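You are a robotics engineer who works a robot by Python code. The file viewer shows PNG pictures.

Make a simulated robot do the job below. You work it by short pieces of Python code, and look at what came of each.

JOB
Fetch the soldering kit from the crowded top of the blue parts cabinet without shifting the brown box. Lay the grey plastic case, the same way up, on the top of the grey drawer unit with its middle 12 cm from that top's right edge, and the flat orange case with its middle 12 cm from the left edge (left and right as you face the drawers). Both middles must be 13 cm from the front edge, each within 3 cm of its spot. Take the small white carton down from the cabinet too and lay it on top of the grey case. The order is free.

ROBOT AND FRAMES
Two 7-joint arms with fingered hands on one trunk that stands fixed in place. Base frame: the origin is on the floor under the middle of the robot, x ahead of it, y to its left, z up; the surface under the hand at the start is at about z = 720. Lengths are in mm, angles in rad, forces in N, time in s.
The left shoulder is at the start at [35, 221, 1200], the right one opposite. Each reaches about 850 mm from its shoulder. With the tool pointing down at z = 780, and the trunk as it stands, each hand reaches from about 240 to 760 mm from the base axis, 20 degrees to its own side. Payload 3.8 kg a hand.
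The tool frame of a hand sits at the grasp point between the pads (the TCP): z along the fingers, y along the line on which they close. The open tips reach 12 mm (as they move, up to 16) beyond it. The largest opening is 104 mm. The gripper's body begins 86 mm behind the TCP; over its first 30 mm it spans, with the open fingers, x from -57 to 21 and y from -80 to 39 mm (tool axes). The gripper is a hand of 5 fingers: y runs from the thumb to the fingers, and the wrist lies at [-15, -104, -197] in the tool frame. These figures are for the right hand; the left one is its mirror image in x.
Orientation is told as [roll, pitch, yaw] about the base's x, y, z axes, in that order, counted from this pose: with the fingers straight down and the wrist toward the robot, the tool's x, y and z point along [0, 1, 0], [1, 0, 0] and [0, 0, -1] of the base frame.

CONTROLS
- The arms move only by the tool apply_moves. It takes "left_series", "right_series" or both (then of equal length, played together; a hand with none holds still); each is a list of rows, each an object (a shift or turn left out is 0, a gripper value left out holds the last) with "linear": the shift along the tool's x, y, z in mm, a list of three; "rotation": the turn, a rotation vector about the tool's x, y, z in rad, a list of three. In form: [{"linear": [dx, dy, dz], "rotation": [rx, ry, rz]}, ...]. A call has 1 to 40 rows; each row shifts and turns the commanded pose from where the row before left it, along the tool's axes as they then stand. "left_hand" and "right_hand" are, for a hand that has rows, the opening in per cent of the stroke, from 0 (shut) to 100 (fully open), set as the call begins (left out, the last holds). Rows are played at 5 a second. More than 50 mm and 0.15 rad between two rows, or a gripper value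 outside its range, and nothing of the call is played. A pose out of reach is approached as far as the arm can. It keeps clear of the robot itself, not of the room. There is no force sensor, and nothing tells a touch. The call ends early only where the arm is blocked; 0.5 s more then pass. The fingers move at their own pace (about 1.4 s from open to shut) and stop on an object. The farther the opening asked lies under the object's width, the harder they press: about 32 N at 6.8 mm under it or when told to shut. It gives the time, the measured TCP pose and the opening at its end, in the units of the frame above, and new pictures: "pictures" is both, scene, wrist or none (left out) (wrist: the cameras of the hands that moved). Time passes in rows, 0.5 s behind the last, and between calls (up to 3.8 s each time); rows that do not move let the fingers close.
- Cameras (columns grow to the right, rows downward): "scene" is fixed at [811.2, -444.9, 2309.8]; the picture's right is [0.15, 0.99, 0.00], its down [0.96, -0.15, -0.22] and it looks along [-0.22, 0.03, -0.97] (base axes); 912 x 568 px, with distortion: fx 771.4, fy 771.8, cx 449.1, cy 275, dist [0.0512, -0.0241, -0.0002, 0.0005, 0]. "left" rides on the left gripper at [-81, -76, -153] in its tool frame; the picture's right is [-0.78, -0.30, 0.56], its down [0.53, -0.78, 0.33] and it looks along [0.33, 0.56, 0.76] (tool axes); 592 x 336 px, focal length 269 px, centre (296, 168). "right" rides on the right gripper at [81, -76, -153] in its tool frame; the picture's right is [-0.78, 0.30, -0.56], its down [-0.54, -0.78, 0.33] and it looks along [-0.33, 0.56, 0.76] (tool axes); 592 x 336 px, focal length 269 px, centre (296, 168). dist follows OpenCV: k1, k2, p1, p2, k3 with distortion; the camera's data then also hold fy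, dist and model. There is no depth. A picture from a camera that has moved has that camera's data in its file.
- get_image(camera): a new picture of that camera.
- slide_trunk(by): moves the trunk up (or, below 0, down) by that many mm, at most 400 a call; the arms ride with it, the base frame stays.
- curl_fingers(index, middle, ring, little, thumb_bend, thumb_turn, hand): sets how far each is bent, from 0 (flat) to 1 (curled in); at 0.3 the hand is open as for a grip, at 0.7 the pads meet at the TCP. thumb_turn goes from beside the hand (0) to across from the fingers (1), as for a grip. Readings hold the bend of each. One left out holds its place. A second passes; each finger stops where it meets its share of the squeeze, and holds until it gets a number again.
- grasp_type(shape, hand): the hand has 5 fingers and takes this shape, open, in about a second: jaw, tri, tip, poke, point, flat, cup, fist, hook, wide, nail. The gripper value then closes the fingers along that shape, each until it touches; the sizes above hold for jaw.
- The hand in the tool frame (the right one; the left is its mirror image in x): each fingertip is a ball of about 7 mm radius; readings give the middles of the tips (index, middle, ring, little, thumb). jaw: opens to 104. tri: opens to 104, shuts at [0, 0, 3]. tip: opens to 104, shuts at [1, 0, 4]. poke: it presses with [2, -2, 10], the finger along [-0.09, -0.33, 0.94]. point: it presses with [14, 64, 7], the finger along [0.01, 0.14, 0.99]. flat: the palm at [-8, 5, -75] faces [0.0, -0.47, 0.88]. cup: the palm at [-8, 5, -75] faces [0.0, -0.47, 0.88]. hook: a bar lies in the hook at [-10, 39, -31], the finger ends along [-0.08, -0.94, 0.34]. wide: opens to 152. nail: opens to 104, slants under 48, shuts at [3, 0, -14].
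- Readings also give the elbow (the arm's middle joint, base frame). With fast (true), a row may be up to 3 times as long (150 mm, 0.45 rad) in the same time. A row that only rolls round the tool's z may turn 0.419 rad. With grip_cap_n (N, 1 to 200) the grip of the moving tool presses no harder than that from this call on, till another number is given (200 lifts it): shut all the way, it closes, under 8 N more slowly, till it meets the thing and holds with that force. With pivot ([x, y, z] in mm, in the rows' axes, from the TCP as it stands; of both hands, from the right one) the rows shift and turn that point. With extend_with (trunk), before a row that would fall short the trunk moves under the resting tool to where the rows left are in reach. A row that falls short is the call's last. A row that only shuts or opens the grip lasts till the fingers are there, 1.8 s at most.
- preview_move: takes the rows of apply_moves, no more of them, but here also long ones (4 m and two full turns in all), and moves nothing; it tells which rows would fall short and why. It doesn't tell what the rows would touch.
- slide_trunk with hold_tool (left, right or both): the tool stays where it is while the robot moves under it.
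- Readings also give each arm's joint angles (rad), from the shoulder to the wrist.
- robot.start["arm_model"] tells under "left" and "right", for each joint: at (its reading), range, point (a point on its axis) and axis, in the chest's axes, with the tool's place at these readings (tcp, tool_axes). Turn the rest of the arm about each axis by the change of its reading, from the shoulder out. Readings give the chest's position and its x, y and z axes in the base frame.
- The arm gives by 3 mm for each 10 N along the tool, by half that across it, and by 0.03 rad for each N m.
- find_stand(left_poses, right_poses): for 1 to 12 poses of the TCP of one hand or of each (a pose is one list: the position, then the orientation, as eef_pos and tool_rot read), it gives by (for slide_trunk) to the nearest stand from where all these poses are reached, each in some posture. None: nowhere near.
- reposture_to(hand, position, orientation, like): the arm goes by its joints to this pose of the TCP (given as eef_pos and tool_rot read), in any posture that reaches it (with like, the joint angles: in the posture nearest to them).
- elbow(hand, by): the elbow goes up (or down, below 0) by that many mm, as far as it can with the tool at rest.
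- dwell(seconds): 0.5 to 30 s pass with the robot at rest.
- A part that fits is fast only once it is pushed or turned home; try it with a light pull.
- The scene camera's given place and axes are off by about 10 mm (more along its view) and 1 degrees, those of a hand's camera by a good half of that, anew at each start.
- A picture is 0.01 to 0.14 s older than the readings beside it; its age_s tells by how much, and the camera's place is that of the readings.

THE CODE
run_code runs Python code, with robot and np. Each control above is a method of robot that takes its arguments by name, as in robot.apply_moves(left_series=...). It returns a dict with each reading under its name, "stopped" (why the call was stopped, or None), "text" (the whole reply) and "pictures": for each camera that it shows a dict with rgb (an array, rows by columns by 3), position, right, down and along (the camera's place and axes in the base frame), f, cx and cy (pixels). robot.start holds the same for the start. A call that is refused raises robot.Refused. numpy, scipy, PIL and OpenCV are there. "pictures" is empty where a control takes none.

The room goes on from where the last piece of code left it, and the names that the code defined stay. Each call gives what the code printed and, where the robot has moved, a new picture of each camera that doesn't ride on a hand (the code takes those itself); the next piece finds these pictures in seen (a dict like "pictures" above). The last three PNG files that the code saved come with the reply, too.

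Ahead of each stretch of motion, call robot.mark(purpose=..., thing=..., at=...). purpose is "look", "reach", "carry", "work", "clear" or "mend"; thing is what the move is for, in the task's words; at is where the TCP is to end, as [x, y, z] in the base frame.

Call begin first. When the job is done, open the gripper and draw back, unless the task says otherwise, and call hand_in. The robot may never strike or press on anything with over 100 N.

Request:
begin()

```text
The code runs in /workdir/runs/start0.
t: 0.0
left_eef_pos: [492.4, -66.8, 1286.2]
left_tool_rot: [0.0, 0.002, 0.001]
left_gripper_width: 103.7
left_shape: jaw
left_bend: [0.3, 0.3, 0.3, 0.3, 0.3, 0.97]
left_fingertips: [[-6.7, 57.7, 2.7], [10.8, 59.7, 4.0], [27.8, 59.8, 0.2], [42.4, 56.8, -18.9], [0.4, -58.4, 2.2]]
left_joint angles: [2.304, 0.15, -1.529, 1.309, -1.583, 1.611, -1.981]
left_elbow: [267.7, 234.7, 1374.5]
right_eef_pos: [391.5, -449.5, 1255.3]
right_tool_rot: [0.001, 0.001, 0.001]
right_gripper_width: 103.7
right_shape: jaw
right_bend: [0.3, 0.3, 0.3, 0.3, 0.3, 0.97]
right_fingertips: [[5.9, 57.9, 3.1], [-10.8, 58.5, 3.5], [-27.4, 58.8, 0.5], [-43.4, 57.7, -19.0], [0.4, -57.9, 1.7]]
right_joint angles: [0.429, 1.574, 0.443, 1.806, 1.607, -1.705, 0.239]
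right_elbow: [56.0, -512.0, 1222.6]
trunk travel left (down, up): [-275.0, 181.0]
chest position: [-4.4, 0.2, 1203.0]
chest axes: [[0.9961, 0.0002, -0.0879], [-0.0002, 1.0, 0.0001], [0.0879, -0.0001, 0.9961]]
at 0 s; pictures: scene
```

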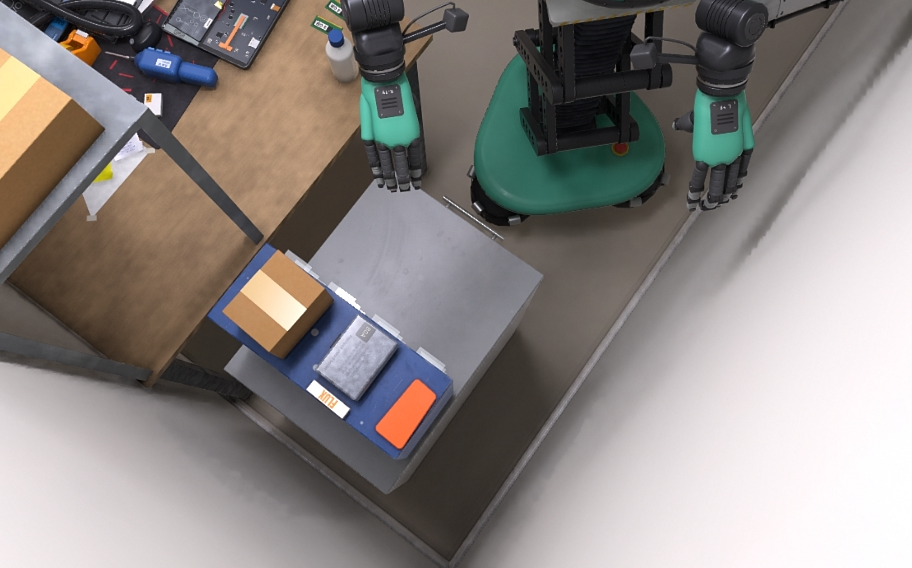

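```python
import numpy as np, cv2
from PIL import Image
s=robot.start
for k,v in s.items():
    if k not in('pictures',): print(k, v if k!='text' else '')
for c,p in s['pictures'].items():
    print(c,{k:v for k,v in p.items() if k!='rgb'})
sc=s['pictures']['scene']
im=Image.fromarray(sc['rgb'])
im.crop((180,160,580,510)).resize((1400,1225),Image.LANCZOS).save('crop.png')
P={}
for c in ('left','right'):
    r=robot.get_image(camera=c)
    p=r['pictures'][c]; P[c]=p
    print(c,{k:v for k,v in p.items() if k!='rgb'})
    Image.fromarray(p['rgb']).resize((1184,672),Image.LANCZOS).save(c+'.png')
```

```text
stopped None
text 
t 0.0
left_eef_pos [492.4, -66.8, 1286.2]
left_tool_rot [0.0, 0.002, 0.001]
left_gripper_width 103.7
left_shape jaw
left_bend [0.3, 0.3, 0.3, 0.3, 0.3, 0.97]
left_fingertips [[-6.7, 57.7, 2.7], [10.8, 59.7, 4.0], [27.8, 59.8, 0.2], [42.4, 56.8, -18.9], [0.4, -58.4, 2.2]]
left_joint angles [2.304, 0.15, -1.529, 1.309, -1.583, 1.611, -1.981]
left_elbow [267.7, 234.7, 1374.5]
right_eef_pos [391.5, -449.5, 1255.3]
right_tool_rot [0.001, 0.001, 0.001]
right_gripper_width 103.7
right_shape jaw
right_bend [0.3, 0.3, 0.3, 0.3, 0.3, 0.97]
right_fingertips [[5.9, 57.9, 3.1], [-10.8, 58.5, 3.5], [-27.4, 58.8, 0.5], [-43.4, 57.7, -19.0], [0.4, -57.9, 1.7]]
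right_joint angles [0.429, 1.574, 0.443, 1.806, 1.607, -1.705, 0.239]
right_elbow [56.0, -512.0, 1222.6]
trunk travel left (down, up) [-275.0, 181.0]
chest position [-4.4, 0.2, 1203.0]
chest axes [[0.9961, 0.0002, -0.0879], [-0.0002, 1.0, 0.0001], [0.0879, -0.0001, 0.9961]]
arm_model {'left': {'at': [2.30296, 0.1494, -1.52873, 1.30935, -1.58319, 1.61076, -1.98147], 'range': [[-1.15192, 2.96706], [-0.40143, 2.56563], [-2.56563, 2.56563], [0.03491, 2.51327], [-2.86234, 2.86234], [-2.00713, 2.00713], [-3.00197, 3.00197]], 'point': [[39.7, 152.2, 0.2], [39.7, 221.3, 0.2], [104.2, 234.3, 58.1], [256.9, 235.5, 197.2], [305.6, 151.2, 246.2], [365.8, -53.0, 312.5], [402.6, -53.0, 271.7]], 'axis': [[0.0, -1.0, 0.0001], [-0.6686, 0.0001, 0.7436], [-0.7353, -0.149, -0.6612], [0.6727, -0.0416, -0.7387], [-0.2698, 0.9159, -0.2973], [0.6806, 0.3997, 0.614], [-0.6699, 0.0, 0.7425]], 'slides': [False, False, False, False, False, False, False], 'tcp': [487.2, -68.1, 125.3], 'tool_axes': [[-0.0004, 1.0, -0.0004], [0.9961, 0.0004, 0.0881], [0.0881, -0.0003, -0.9961]]}, 'right': {'at': [0.42865, 1.57464, 0.44401, 1.80572, 1.6071, -1.70536, 0.23859], 'range': [[-1.15192, 2.96706], [-0.40143, 2.56563], [-2.56563, 2.56563], [0.03491, 2.51327], [-2.86234, 2.86234], [-2.00713, 2.00713], [-3.00197, 3.00197]], 'point': [[39.7, -151.9, 0.3], [39.7, -220.9, 0.3], [39.6, -308.5, 0.6], [58.3, -512.9, 24.0], [128.3, -517.1, 107.5], [267.8, -464.8, 273.5], [304.6, -464.8, 232.6]], 'axis': [[0.0, -1.0, 0.0001], [-0.9095, 0.0, -0.4158], [-0.0016, -1.0, 0.0037], [-0.7661, 0.0036, 0.6427], [0.6254, 0.2345, 0.7442], [0.1757, -0.9716, 0.1584], [0.6694, 0.0, -0.7429]], 'slides': [False, False, False, False, False, False, False], 'tcp': [389.1, -449.8, 86.1], 'tool_axes': [[-0.0002, 1.0, -0.0002], [0.9962, 0.0002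, 0.0875], [0.0875, -0.0002, -0.9962]]}}
scene {'position': array([ 811.2, -444.9, 2309.8]), 'right': array([0.1538, 0.9881, 0.    ]), 'down': array([ 0.9632, -0.1499, -0.2231]), 'along': array([-0.2204,  0.0343, -0.9748]), 'f': 771.4, 'cx': 449.1, 'cy': 275.0, 'fy': 771.8, 'dist': array([ 0.0512, -0.0241, -0.0002,  0.0005,  0.    ]), 'model': 'radial', 'age_s': 0.107}
right {'position': array([ 314.6, -368.2, 1407.4]), 'right': array([ 0.2977, -0.7761,  0.5558]), 'down': array([-0.7769, -0.5354, -0.3314]), 'along': array([ 0.5548, -0.3331, -0.7624]), 'f': 269.3, 'cx': 296.0, 'cy': 168.0, 'age_s': 0.024}
left {'position': array([ 415.6, -149.4, 1437.5]), 'right': array([-0.2974, -0.7764, -0.5557]), 'down': array([-0.7766,  0.5353, -0.3324]), 'along': array([ 0.5555,  0.3327, -0.7621]), 'f': 269.3, 'cx': 296.0, 'cy': 168.0, 'age_s': 0.04}
left {'position': array([ 415.6, -149.4, 1437.5]), 'right': array([-0.2974, -0.7764, -0.5557]), 'down': array([-0.7766,  0.5353, -0.3324]), 'along': array([ 0.5555,  0.3327, -0.7621]), 'f': 269.3, 'cx': 296.0, 'cy': 168.0, 'age_s': 0.04}
right {'position': array([ 314.6, -368.2, 1407.4]), 'right': array([ 0.2977, -0.7761,  0.5558]), 'down': array([-0.7769, -0.5354, -0.3314]), 'along': array([ 0.5548, -0.3331, -0.7624]), 'f': 269.3, 'cx': 296.0, 'cy': 168.0, 'age_s': 0.024}
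at 0 s; pictures: crop.png, left.png, right.png
```

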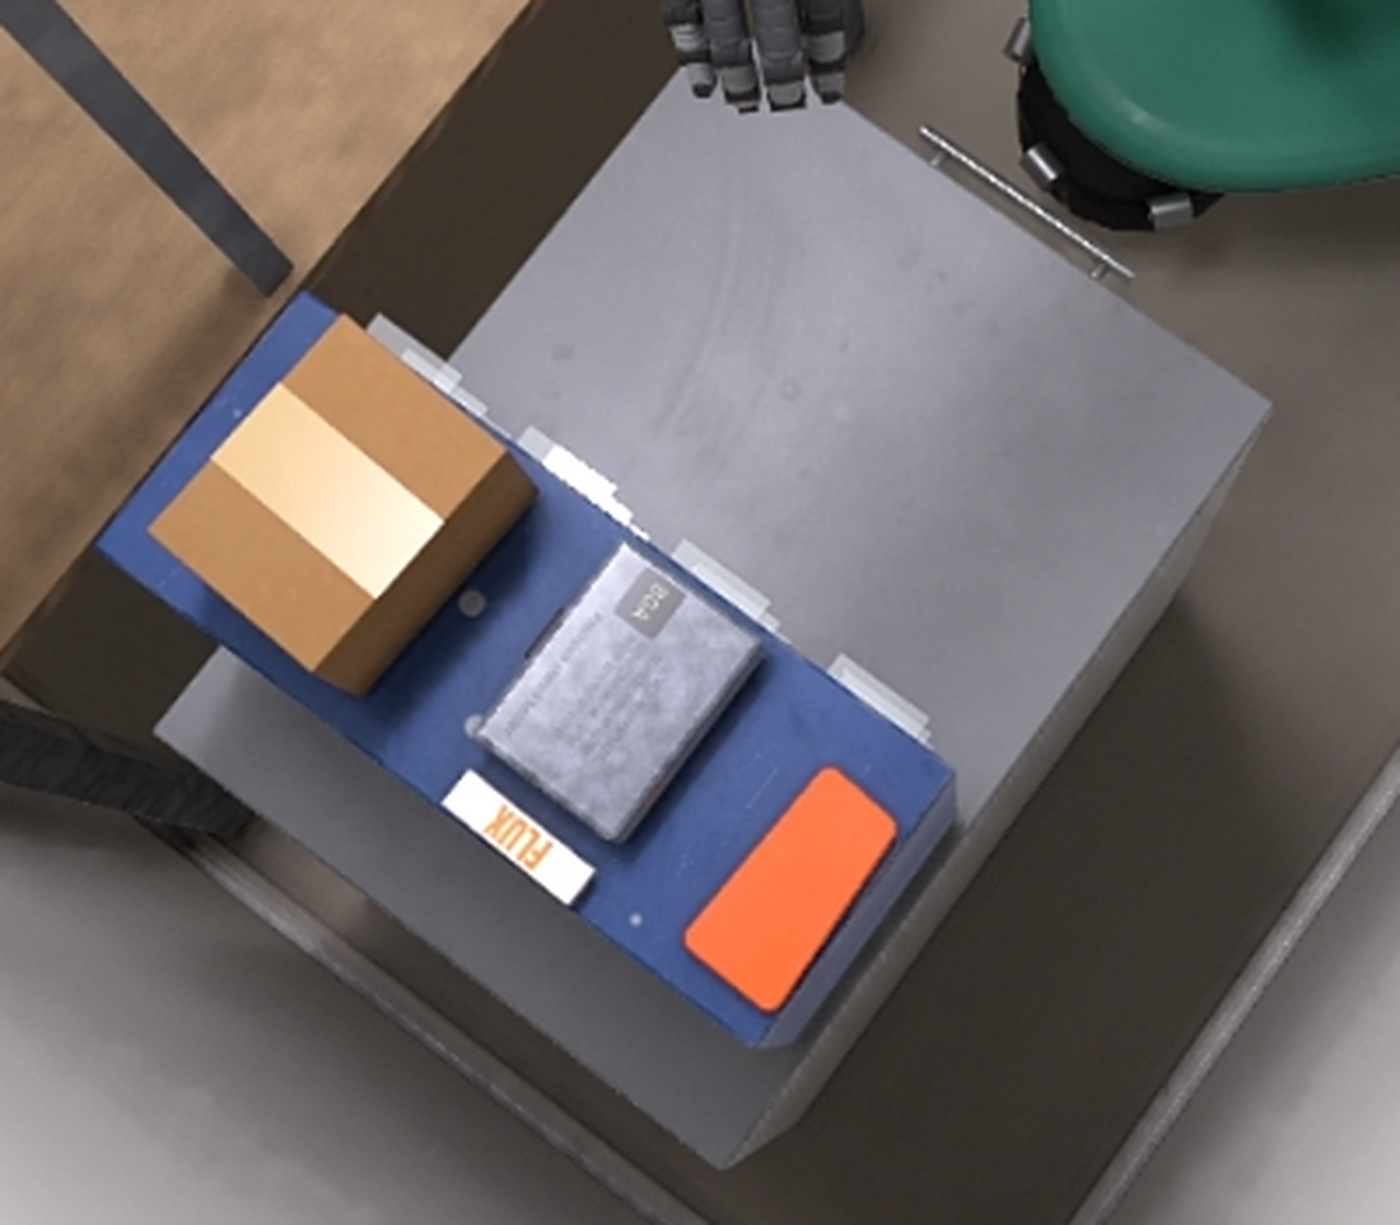

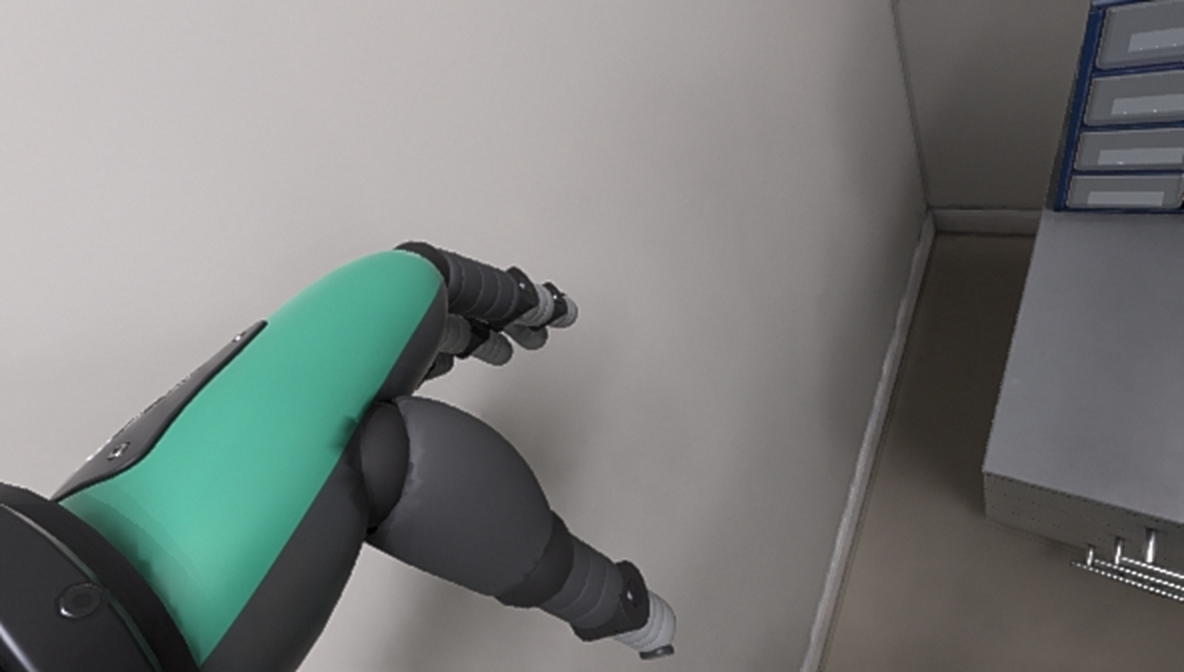

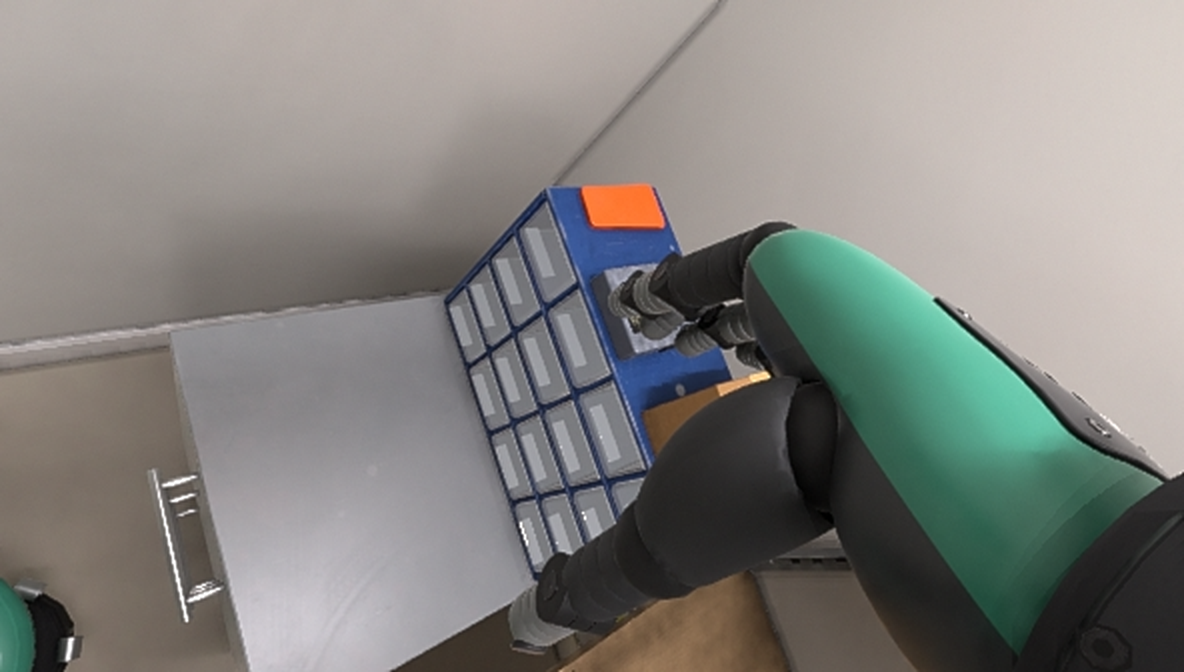

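```python
def ray(p,u,v):
    fy=p.get('fy',p['f'])
    if 'dist' in p and p['dist'] is not None:
        K=np.array([[p['f'],0,p['cx']],[0,fy,p['cy']],[0,0,1.]])
        x,y=cv2.undistortPoints(np.array([[[u,v]]],float),K,np.array(p['dist'],float))[0,0]
    else:
        x,y=(u-p['cx'])/p['f'],(v-p['cy'])/fy
    d=np.array(p['along'])+x*np.array(p['right'])+y*np.array(p['down'])
    return np.array(p['position'],float),d/np.linalg.norm(d)
def onz(p,u,v,z):
    o,d=ray(p,u,v); return o+d*(z-o[2])/d[2]
def proj(p,X):
    X=np.array(X,float)-p['position']
    z=X@p['along']; x=X@p['right']/z; y=X@p['down']/z
    if 'dist' in p and p['dist'] is not None:
        k1,k2,p1,p2,k3=p['dist']; r2=x*x+y*y; f=1+k1*r2+k2*r2*r2+k3*r2**3
        x,y=x*f+2*p1*x*y+p2*(r2+2*x*x), y*f+p1*(r2+2*y*y)+2*p2*x*y
    return np.array([p['cx']+p['f']*x,p['cy']+p.get('fy',p['f'])*y])
def tri(*obs):
    A=np.zeros((3,3));b=np.zeros(3);R=[]
    for p,u,v in obs:
        o,d=ray(p,u,v);M=np.eye(3)-np.outer(d,d);A+=M;b+=M@o;R.append((o,M))
    X=np.linalg.solve(A,b)
    return X,[round(float(np.linalg.norm(M@(X-o))),1) for o,M in R]
from PIL import ImageDraw
def zoom(p,box,k,name,step=10,pts=None):
    im=Image.fromarray(p['rgb']).crop(box).resize(((box[2]-box[0])*k,(box[3]-box[1])*k),Image.BICUBIC)
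    d=ImageDraw.Draw(im)
    for u in range((box[0]//step+1)*step,box[2],step):
        x=(u-box[0]+.5)*k; d.line([(x,0),(x,8)],fill=(255,255,0)); d.text((x+2,8),str(u),fill=(255,255,0))
    for v in range((box[1]//step+1)*step,box[3],step):
        y=(v-box[1]+.5)*k; d.line([(0,y),(8,y)],fill=(255,255,0)); d.text((10,y-5),str(v),fill=(255,255,0))
    if pts is not None:
        for u,v in pts:
            x=(u-box[0]+.5)*k;y=(v-box[1]+.5)*k
            d.ellipse([x-3,y-3,x+3,y+3],outline=(0,255,0))
    im.save(name)
np.set_printoptions(precision=1,suppress=True)
zoom(sc,(295,300,465,470),7,'a.png')
zoom(P['right'],(210,80,400,230),7,'b.png')
zoom(P['left'],(480,0,592,310),4,'c.png',20)
```

```text
at 0 s; pictures: a.png, b.png, c.png
```

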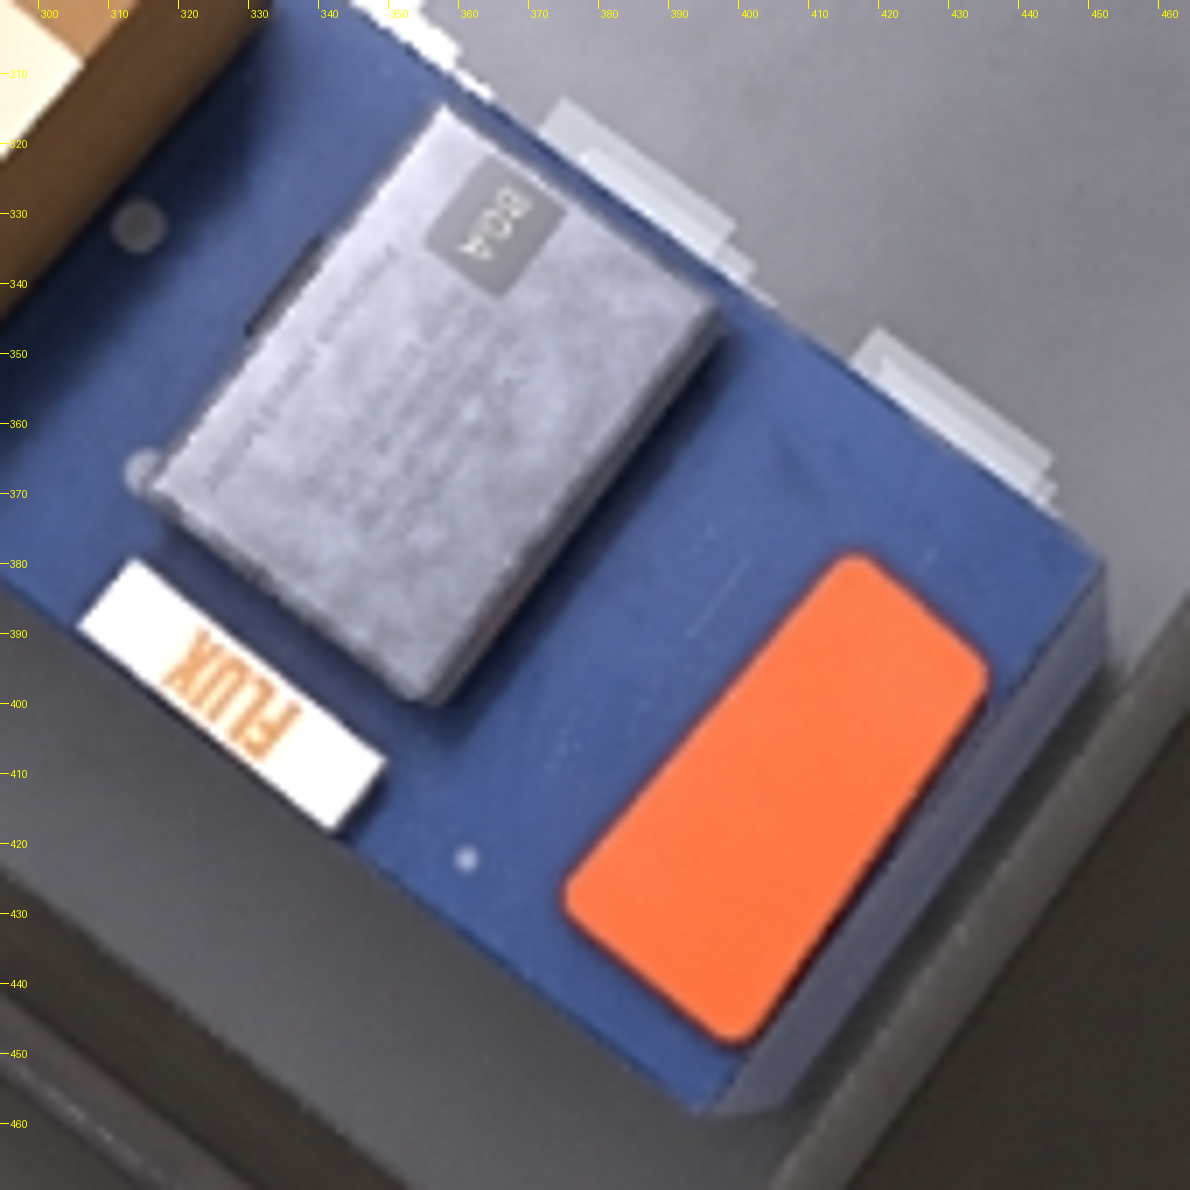

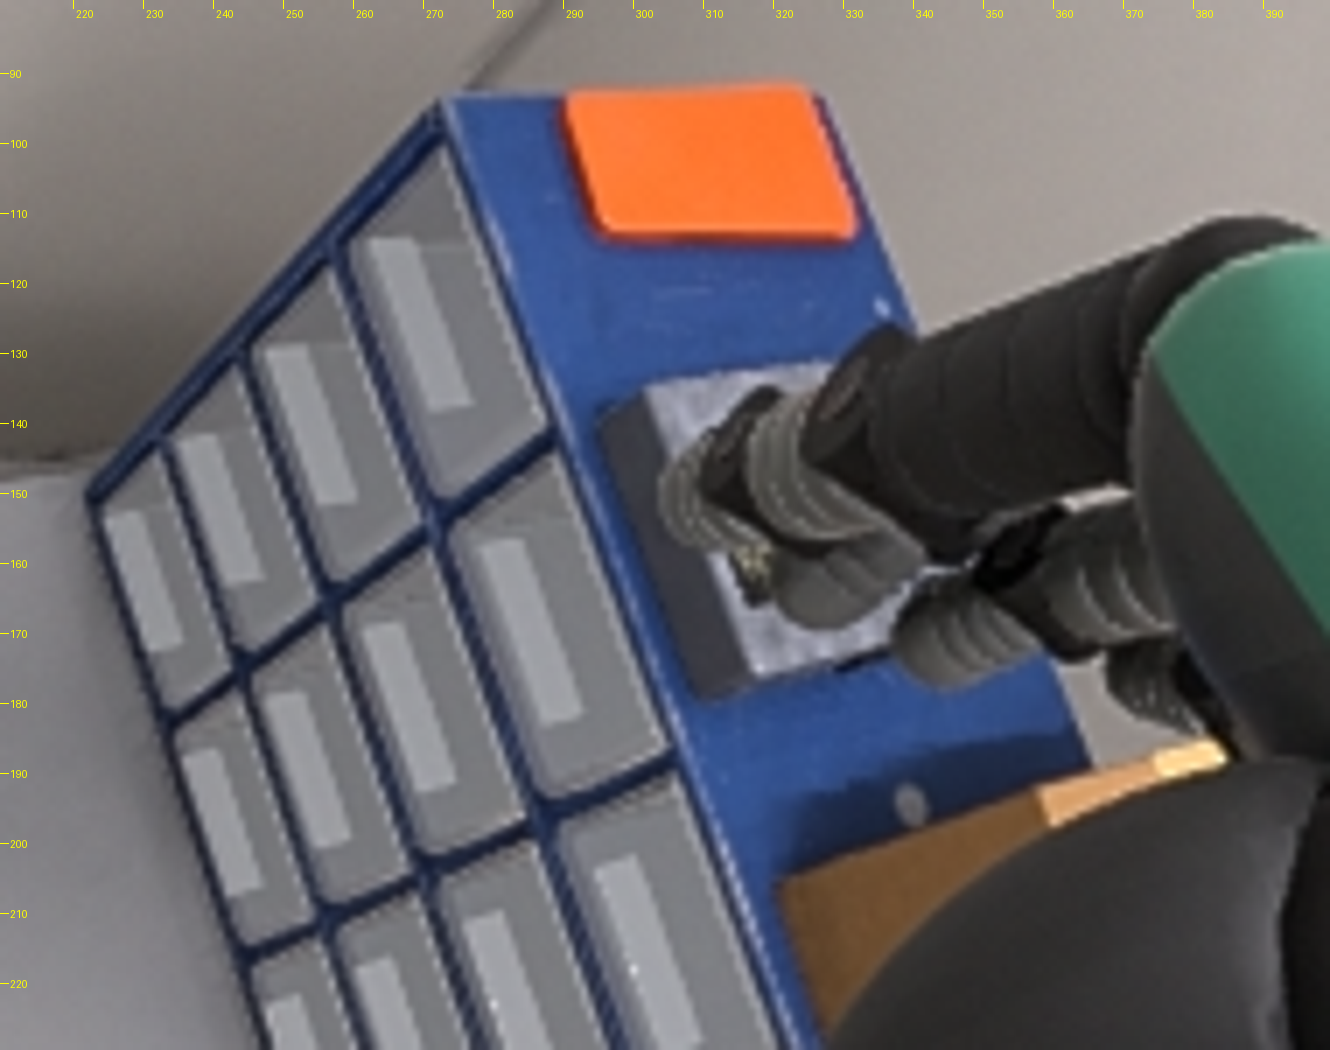

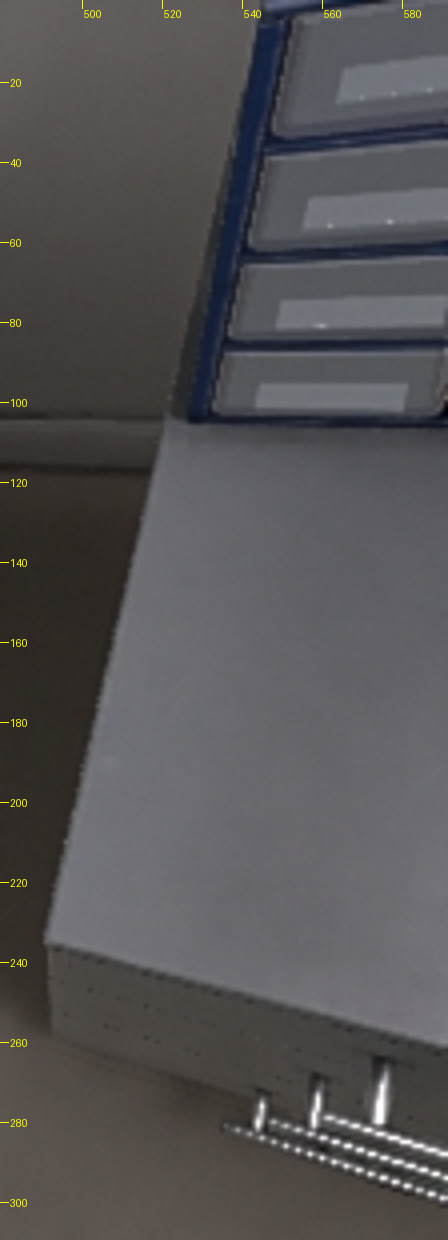

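```python
R_,L_=P['right'],P['left']
print('unit FL',tri((sc,542.7,275.3),(R_,85,166),(L_,491,235)))
print('unit FL s-r',tri((sc,542.7,275.3),(R_,85,166)))
print('unit FL s-l',tri((sc,542.7,275.3),(L_,491,235)))
print('cab top FL',tri((sc,452,380),(R_,273,93.3)))
print('cab top FL',tri((sc,452,380),(R_,273,93.3),(L_,544,3)))
print('cab top BL',tri((sc,395,459),(R_,327,93)))
print('cab bot FL',tri((L_,526.5,105),(R_,222,150.5)))
print('dot',tri((sc,314.3,331.8),(R_,339.7,194.5)))
print('dot2',tri((sc,361.2,422.2),(R_,335.5,123.3)))
print('grey FL top',tri((sc,396.5,343),(R_,301.5,134.5)))
print('grey FR top',tri((sc,358,314.3),(R_,317.5,176)))
print('or FL',tri((sc,437,395.5),(R_,290,92.5)))
print('or FR',tri((sc,416,377),(R_,296,113)))
print('or BR',tri((sc,373.5,428),(R_,332.5,113)))
print('or BL',tri((sc,400,450.5),(R_,325,91.5)))
zoom(sc,(190,150,560,500),4,'a.png',20)
zoom(R_,(60,130,300,336),5,'b.png',10)
```

```text
unit FL (array([ 493.6, -205.4,  751.7]), [7.6, 9.6, 4.1])
unit FL s-r (array([ 492. , -207.9,  756.6]), [8.4, 8.4])
unit FL s-l (array([ 493.7, -201.3,  771.3]), [0.6, 0.6])
cab top FL (array([ 698.2, -425.8, 1038.2]), [3.3, 3.3])
cab top FL (array([ 700.9, -423.7, 1033.2]), [2.8, 6.1, 5.5])
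cab top BL (array([ 808. , -533.9, 1036.3]), [1.7, 1.7])
cab bot FL (array([ 715.4, -432.8,  720.6]), [1.5, 1.5])
dot (array([ 586.5, -634.3, 1042.9]), [1.4, 1.4])
dot2 (array([ 742.8, -578.5, 1039. ]), [0.5, 0.5])
grey FL top (array([ 628.8, -502.9, 1068.3]), [0.2, 0.2])
grey FR top (array([ 572.6, -558.5, 1069.5]), [0.5, 0.5])
or FL (array([ 719.9, -453.2, 1047. ]), [2.6, 2.6])
or FR (array([ 685.1, -482.1, 1047. ]), [2.2, 2.2])
or BR (array([ 755.2, -559.7, 1045.5]), [0.7, 0.7])
or BL (array([ 796.2, -523.9, 1044.8]), [2.0, 2.0])
at 0 s; pictures: a.png, b.png
```

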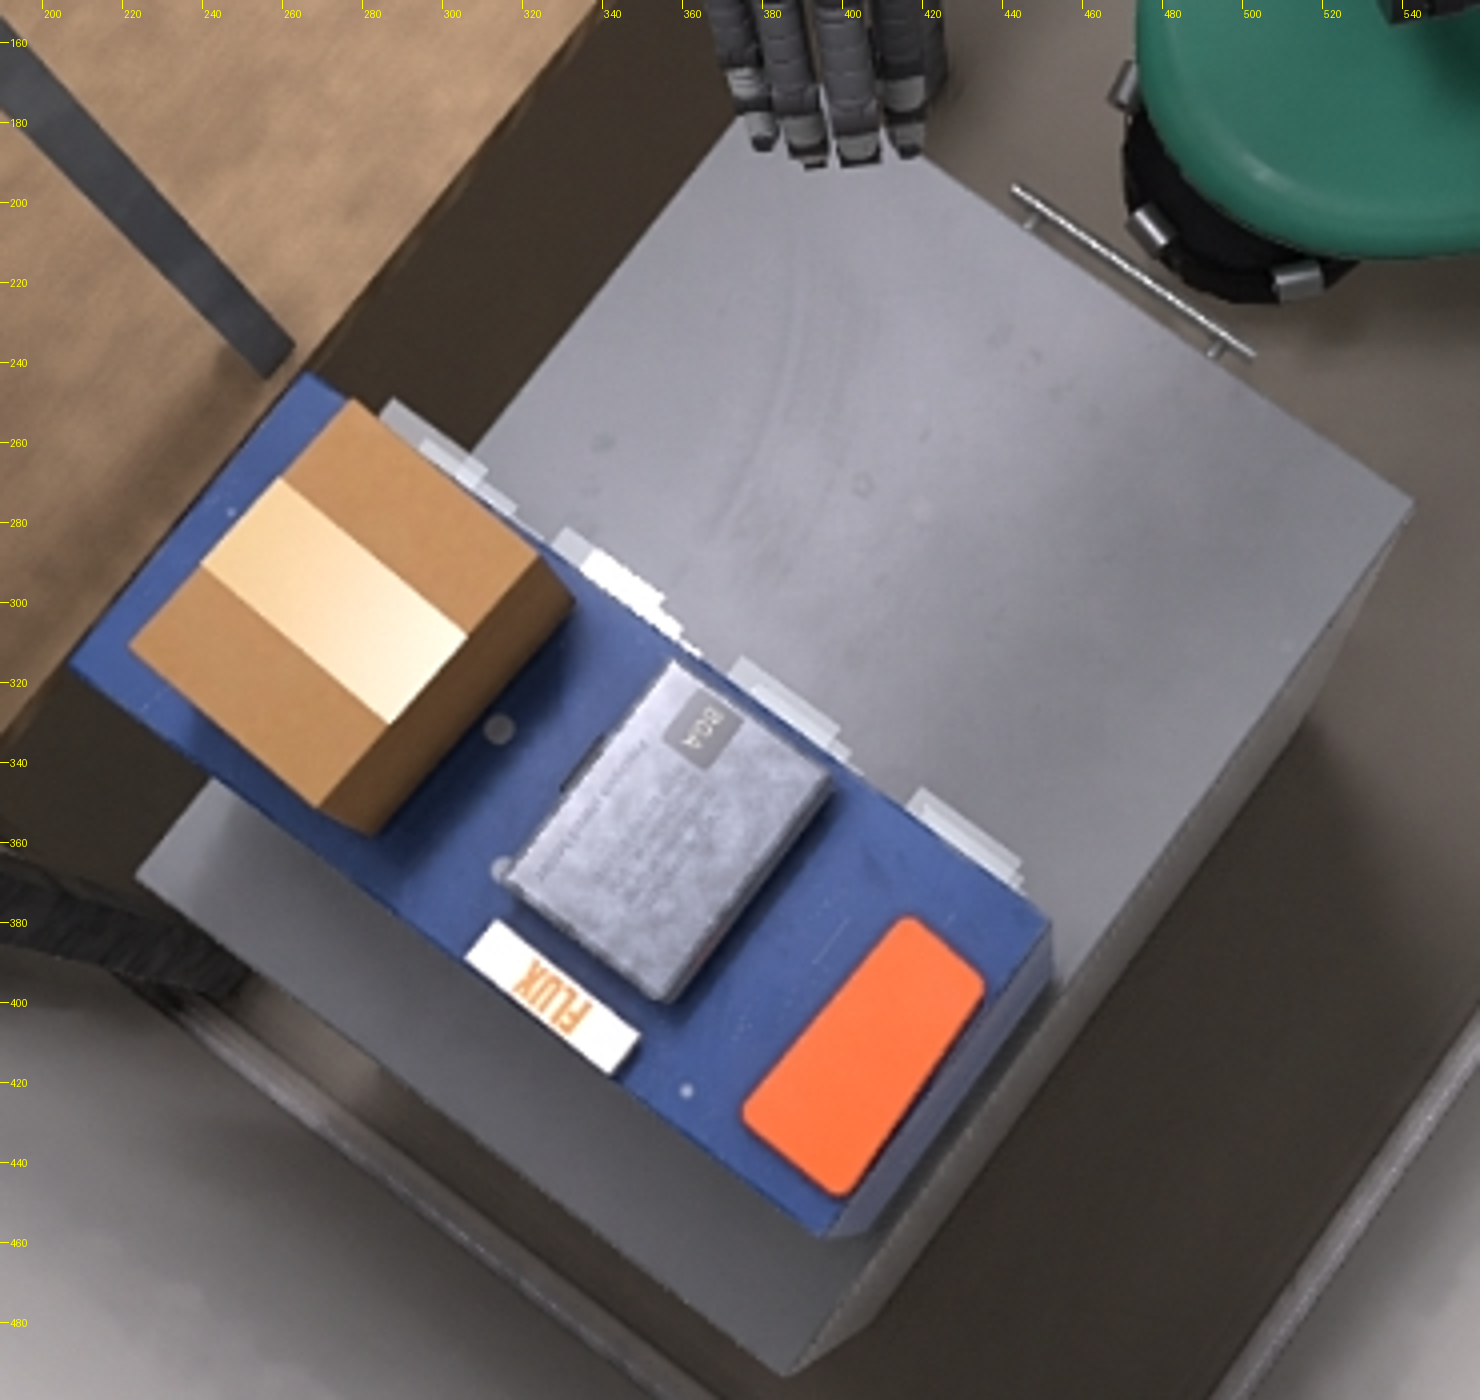

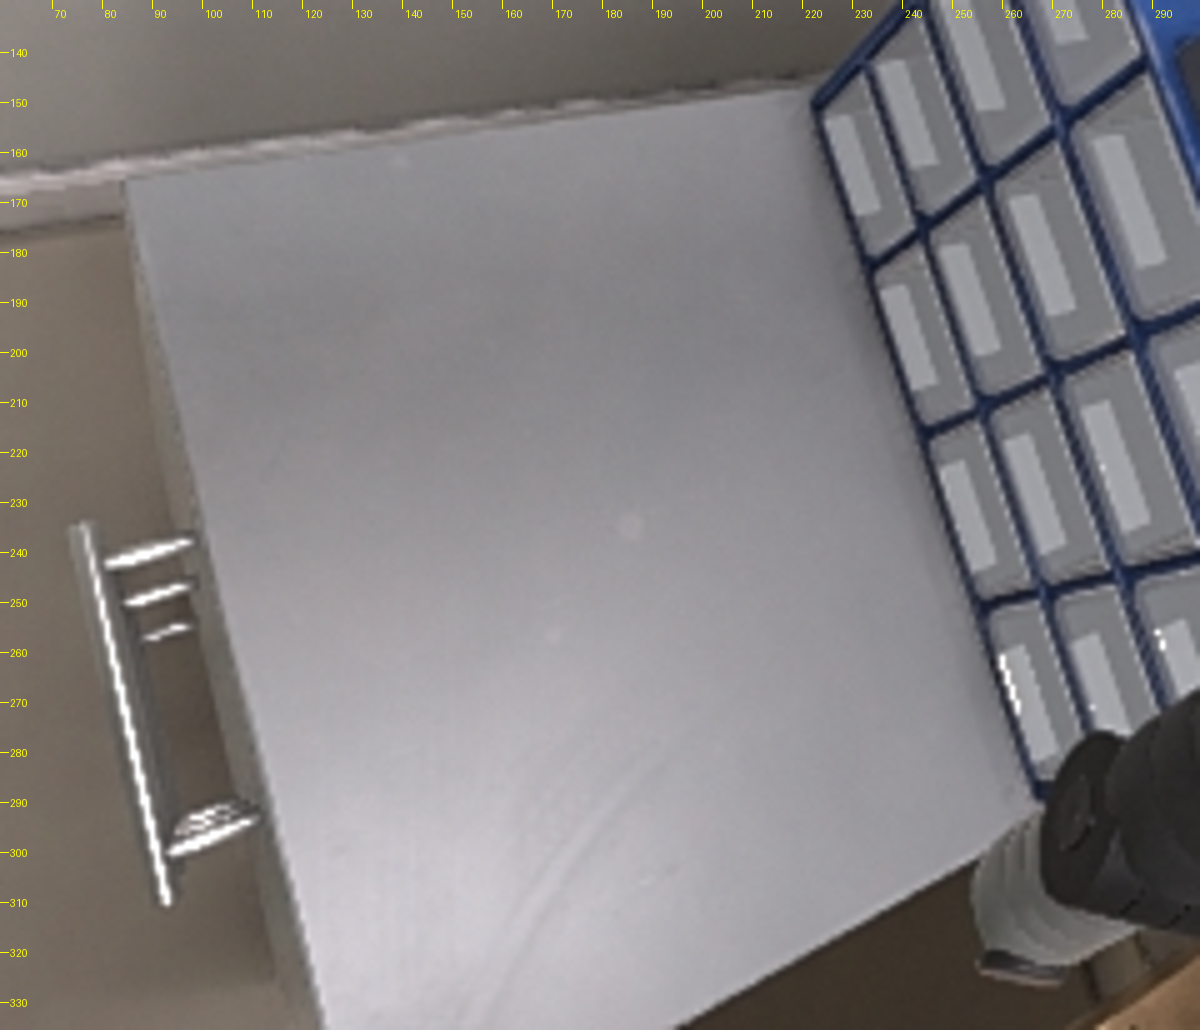

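```python
from scipy.spatial.transform import Rotation as Rot
R0=np.array([[0,1,0],[1,0,0],[0,0,-1.]]).T
def rpy2R(rpy): return Rot.from_euler('xyz',rpy).as_matrix()@R0
def R2rpy(R): return Rot.from_matrix(R@R0.T).as_euler('xyz')
pts=[]
for h in('left','right'):
    R=rpy2R(s[h+'_tool_rot']);p=np.array(s[h+'_eef_pos'])
    for t in s[h+'_fingertips']: pts.append(proj(sc,p+R@np.array(t)))
    pts.append(proj(sc,P[h]['position']))
    pts.append(proj(sc,p+R@np.array([15 if h=='left' else -15,-104,-197])))
print(np.array(pts))
zoom(sc,(330,0,490,210),6,'a.png',10,pts)
zoom(sc,(620,0,780,230),6,'b.png',10,pts)
def mkR(yaw,pitch=0,roll=0):
    # yaw: heading of tool y (deg); pitch>0: fingers lean along tool y (wrist back); roll>0: fingers lean to the tool's -x (wrist toward +x)
    return Rot.from_euler('z',yaw,degrees=True).as_matrix()@R0@Rot.from_euler('y',-roll,degrees=True).as_matrix()@Rot.from_euler('x',-pitch,degrees=True).as_matrix()
print(mkR(0,30,0).round(2)*10,mkR(0,0,30).round(2)*10)
def fs(*poses):
    r=robot.find_stand(right_poses=[list(map(float,p))+list(map(float,R2rpy(R))) for p,R in poses])
    return r
r=fs(([740,-505,1040],mkR(-45,0,0)));print(r)
r=fs(([740,-505,1040],mkR(45,0,0)));print(r)
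r=fs(([640,-570,1050],mkR(45,0,0)));print(r)
```

```text
[[685.8 218.3]
 [698.4 218.1]
 [711.4 215.5]
 [726.3 207.6]
 [672.8 139.5]
 [638.4  85.9]
 [725.5  34.3]
 [411.4 196.6]
 [400.  198.8]
 [388.4 200. ]
 [375.9 196.6]
 [396.2 122.5]
 [448.7  49.5]
 [367.4  21.9]]
[[ 0.   8.7  5. ]
 [10.   0.   0. ]
 [ 0.   5.  -8.7]] [[ 0.  10.   0. ]
 [ 8.7  0.  -5. ]
 [-5.   0.  -8.7]]
{'stopped': None, 'text': 'by: None', 'by': None, 'pictures': {}}
{'stopped': None, 'text': 'by: None', 'by': None, 'pictures': {}}
{'stopped': None, 'text': 'by: None', 'by': None, 'pictures': {}}
at 0 s; pictures: scene, a.png, b.png
```

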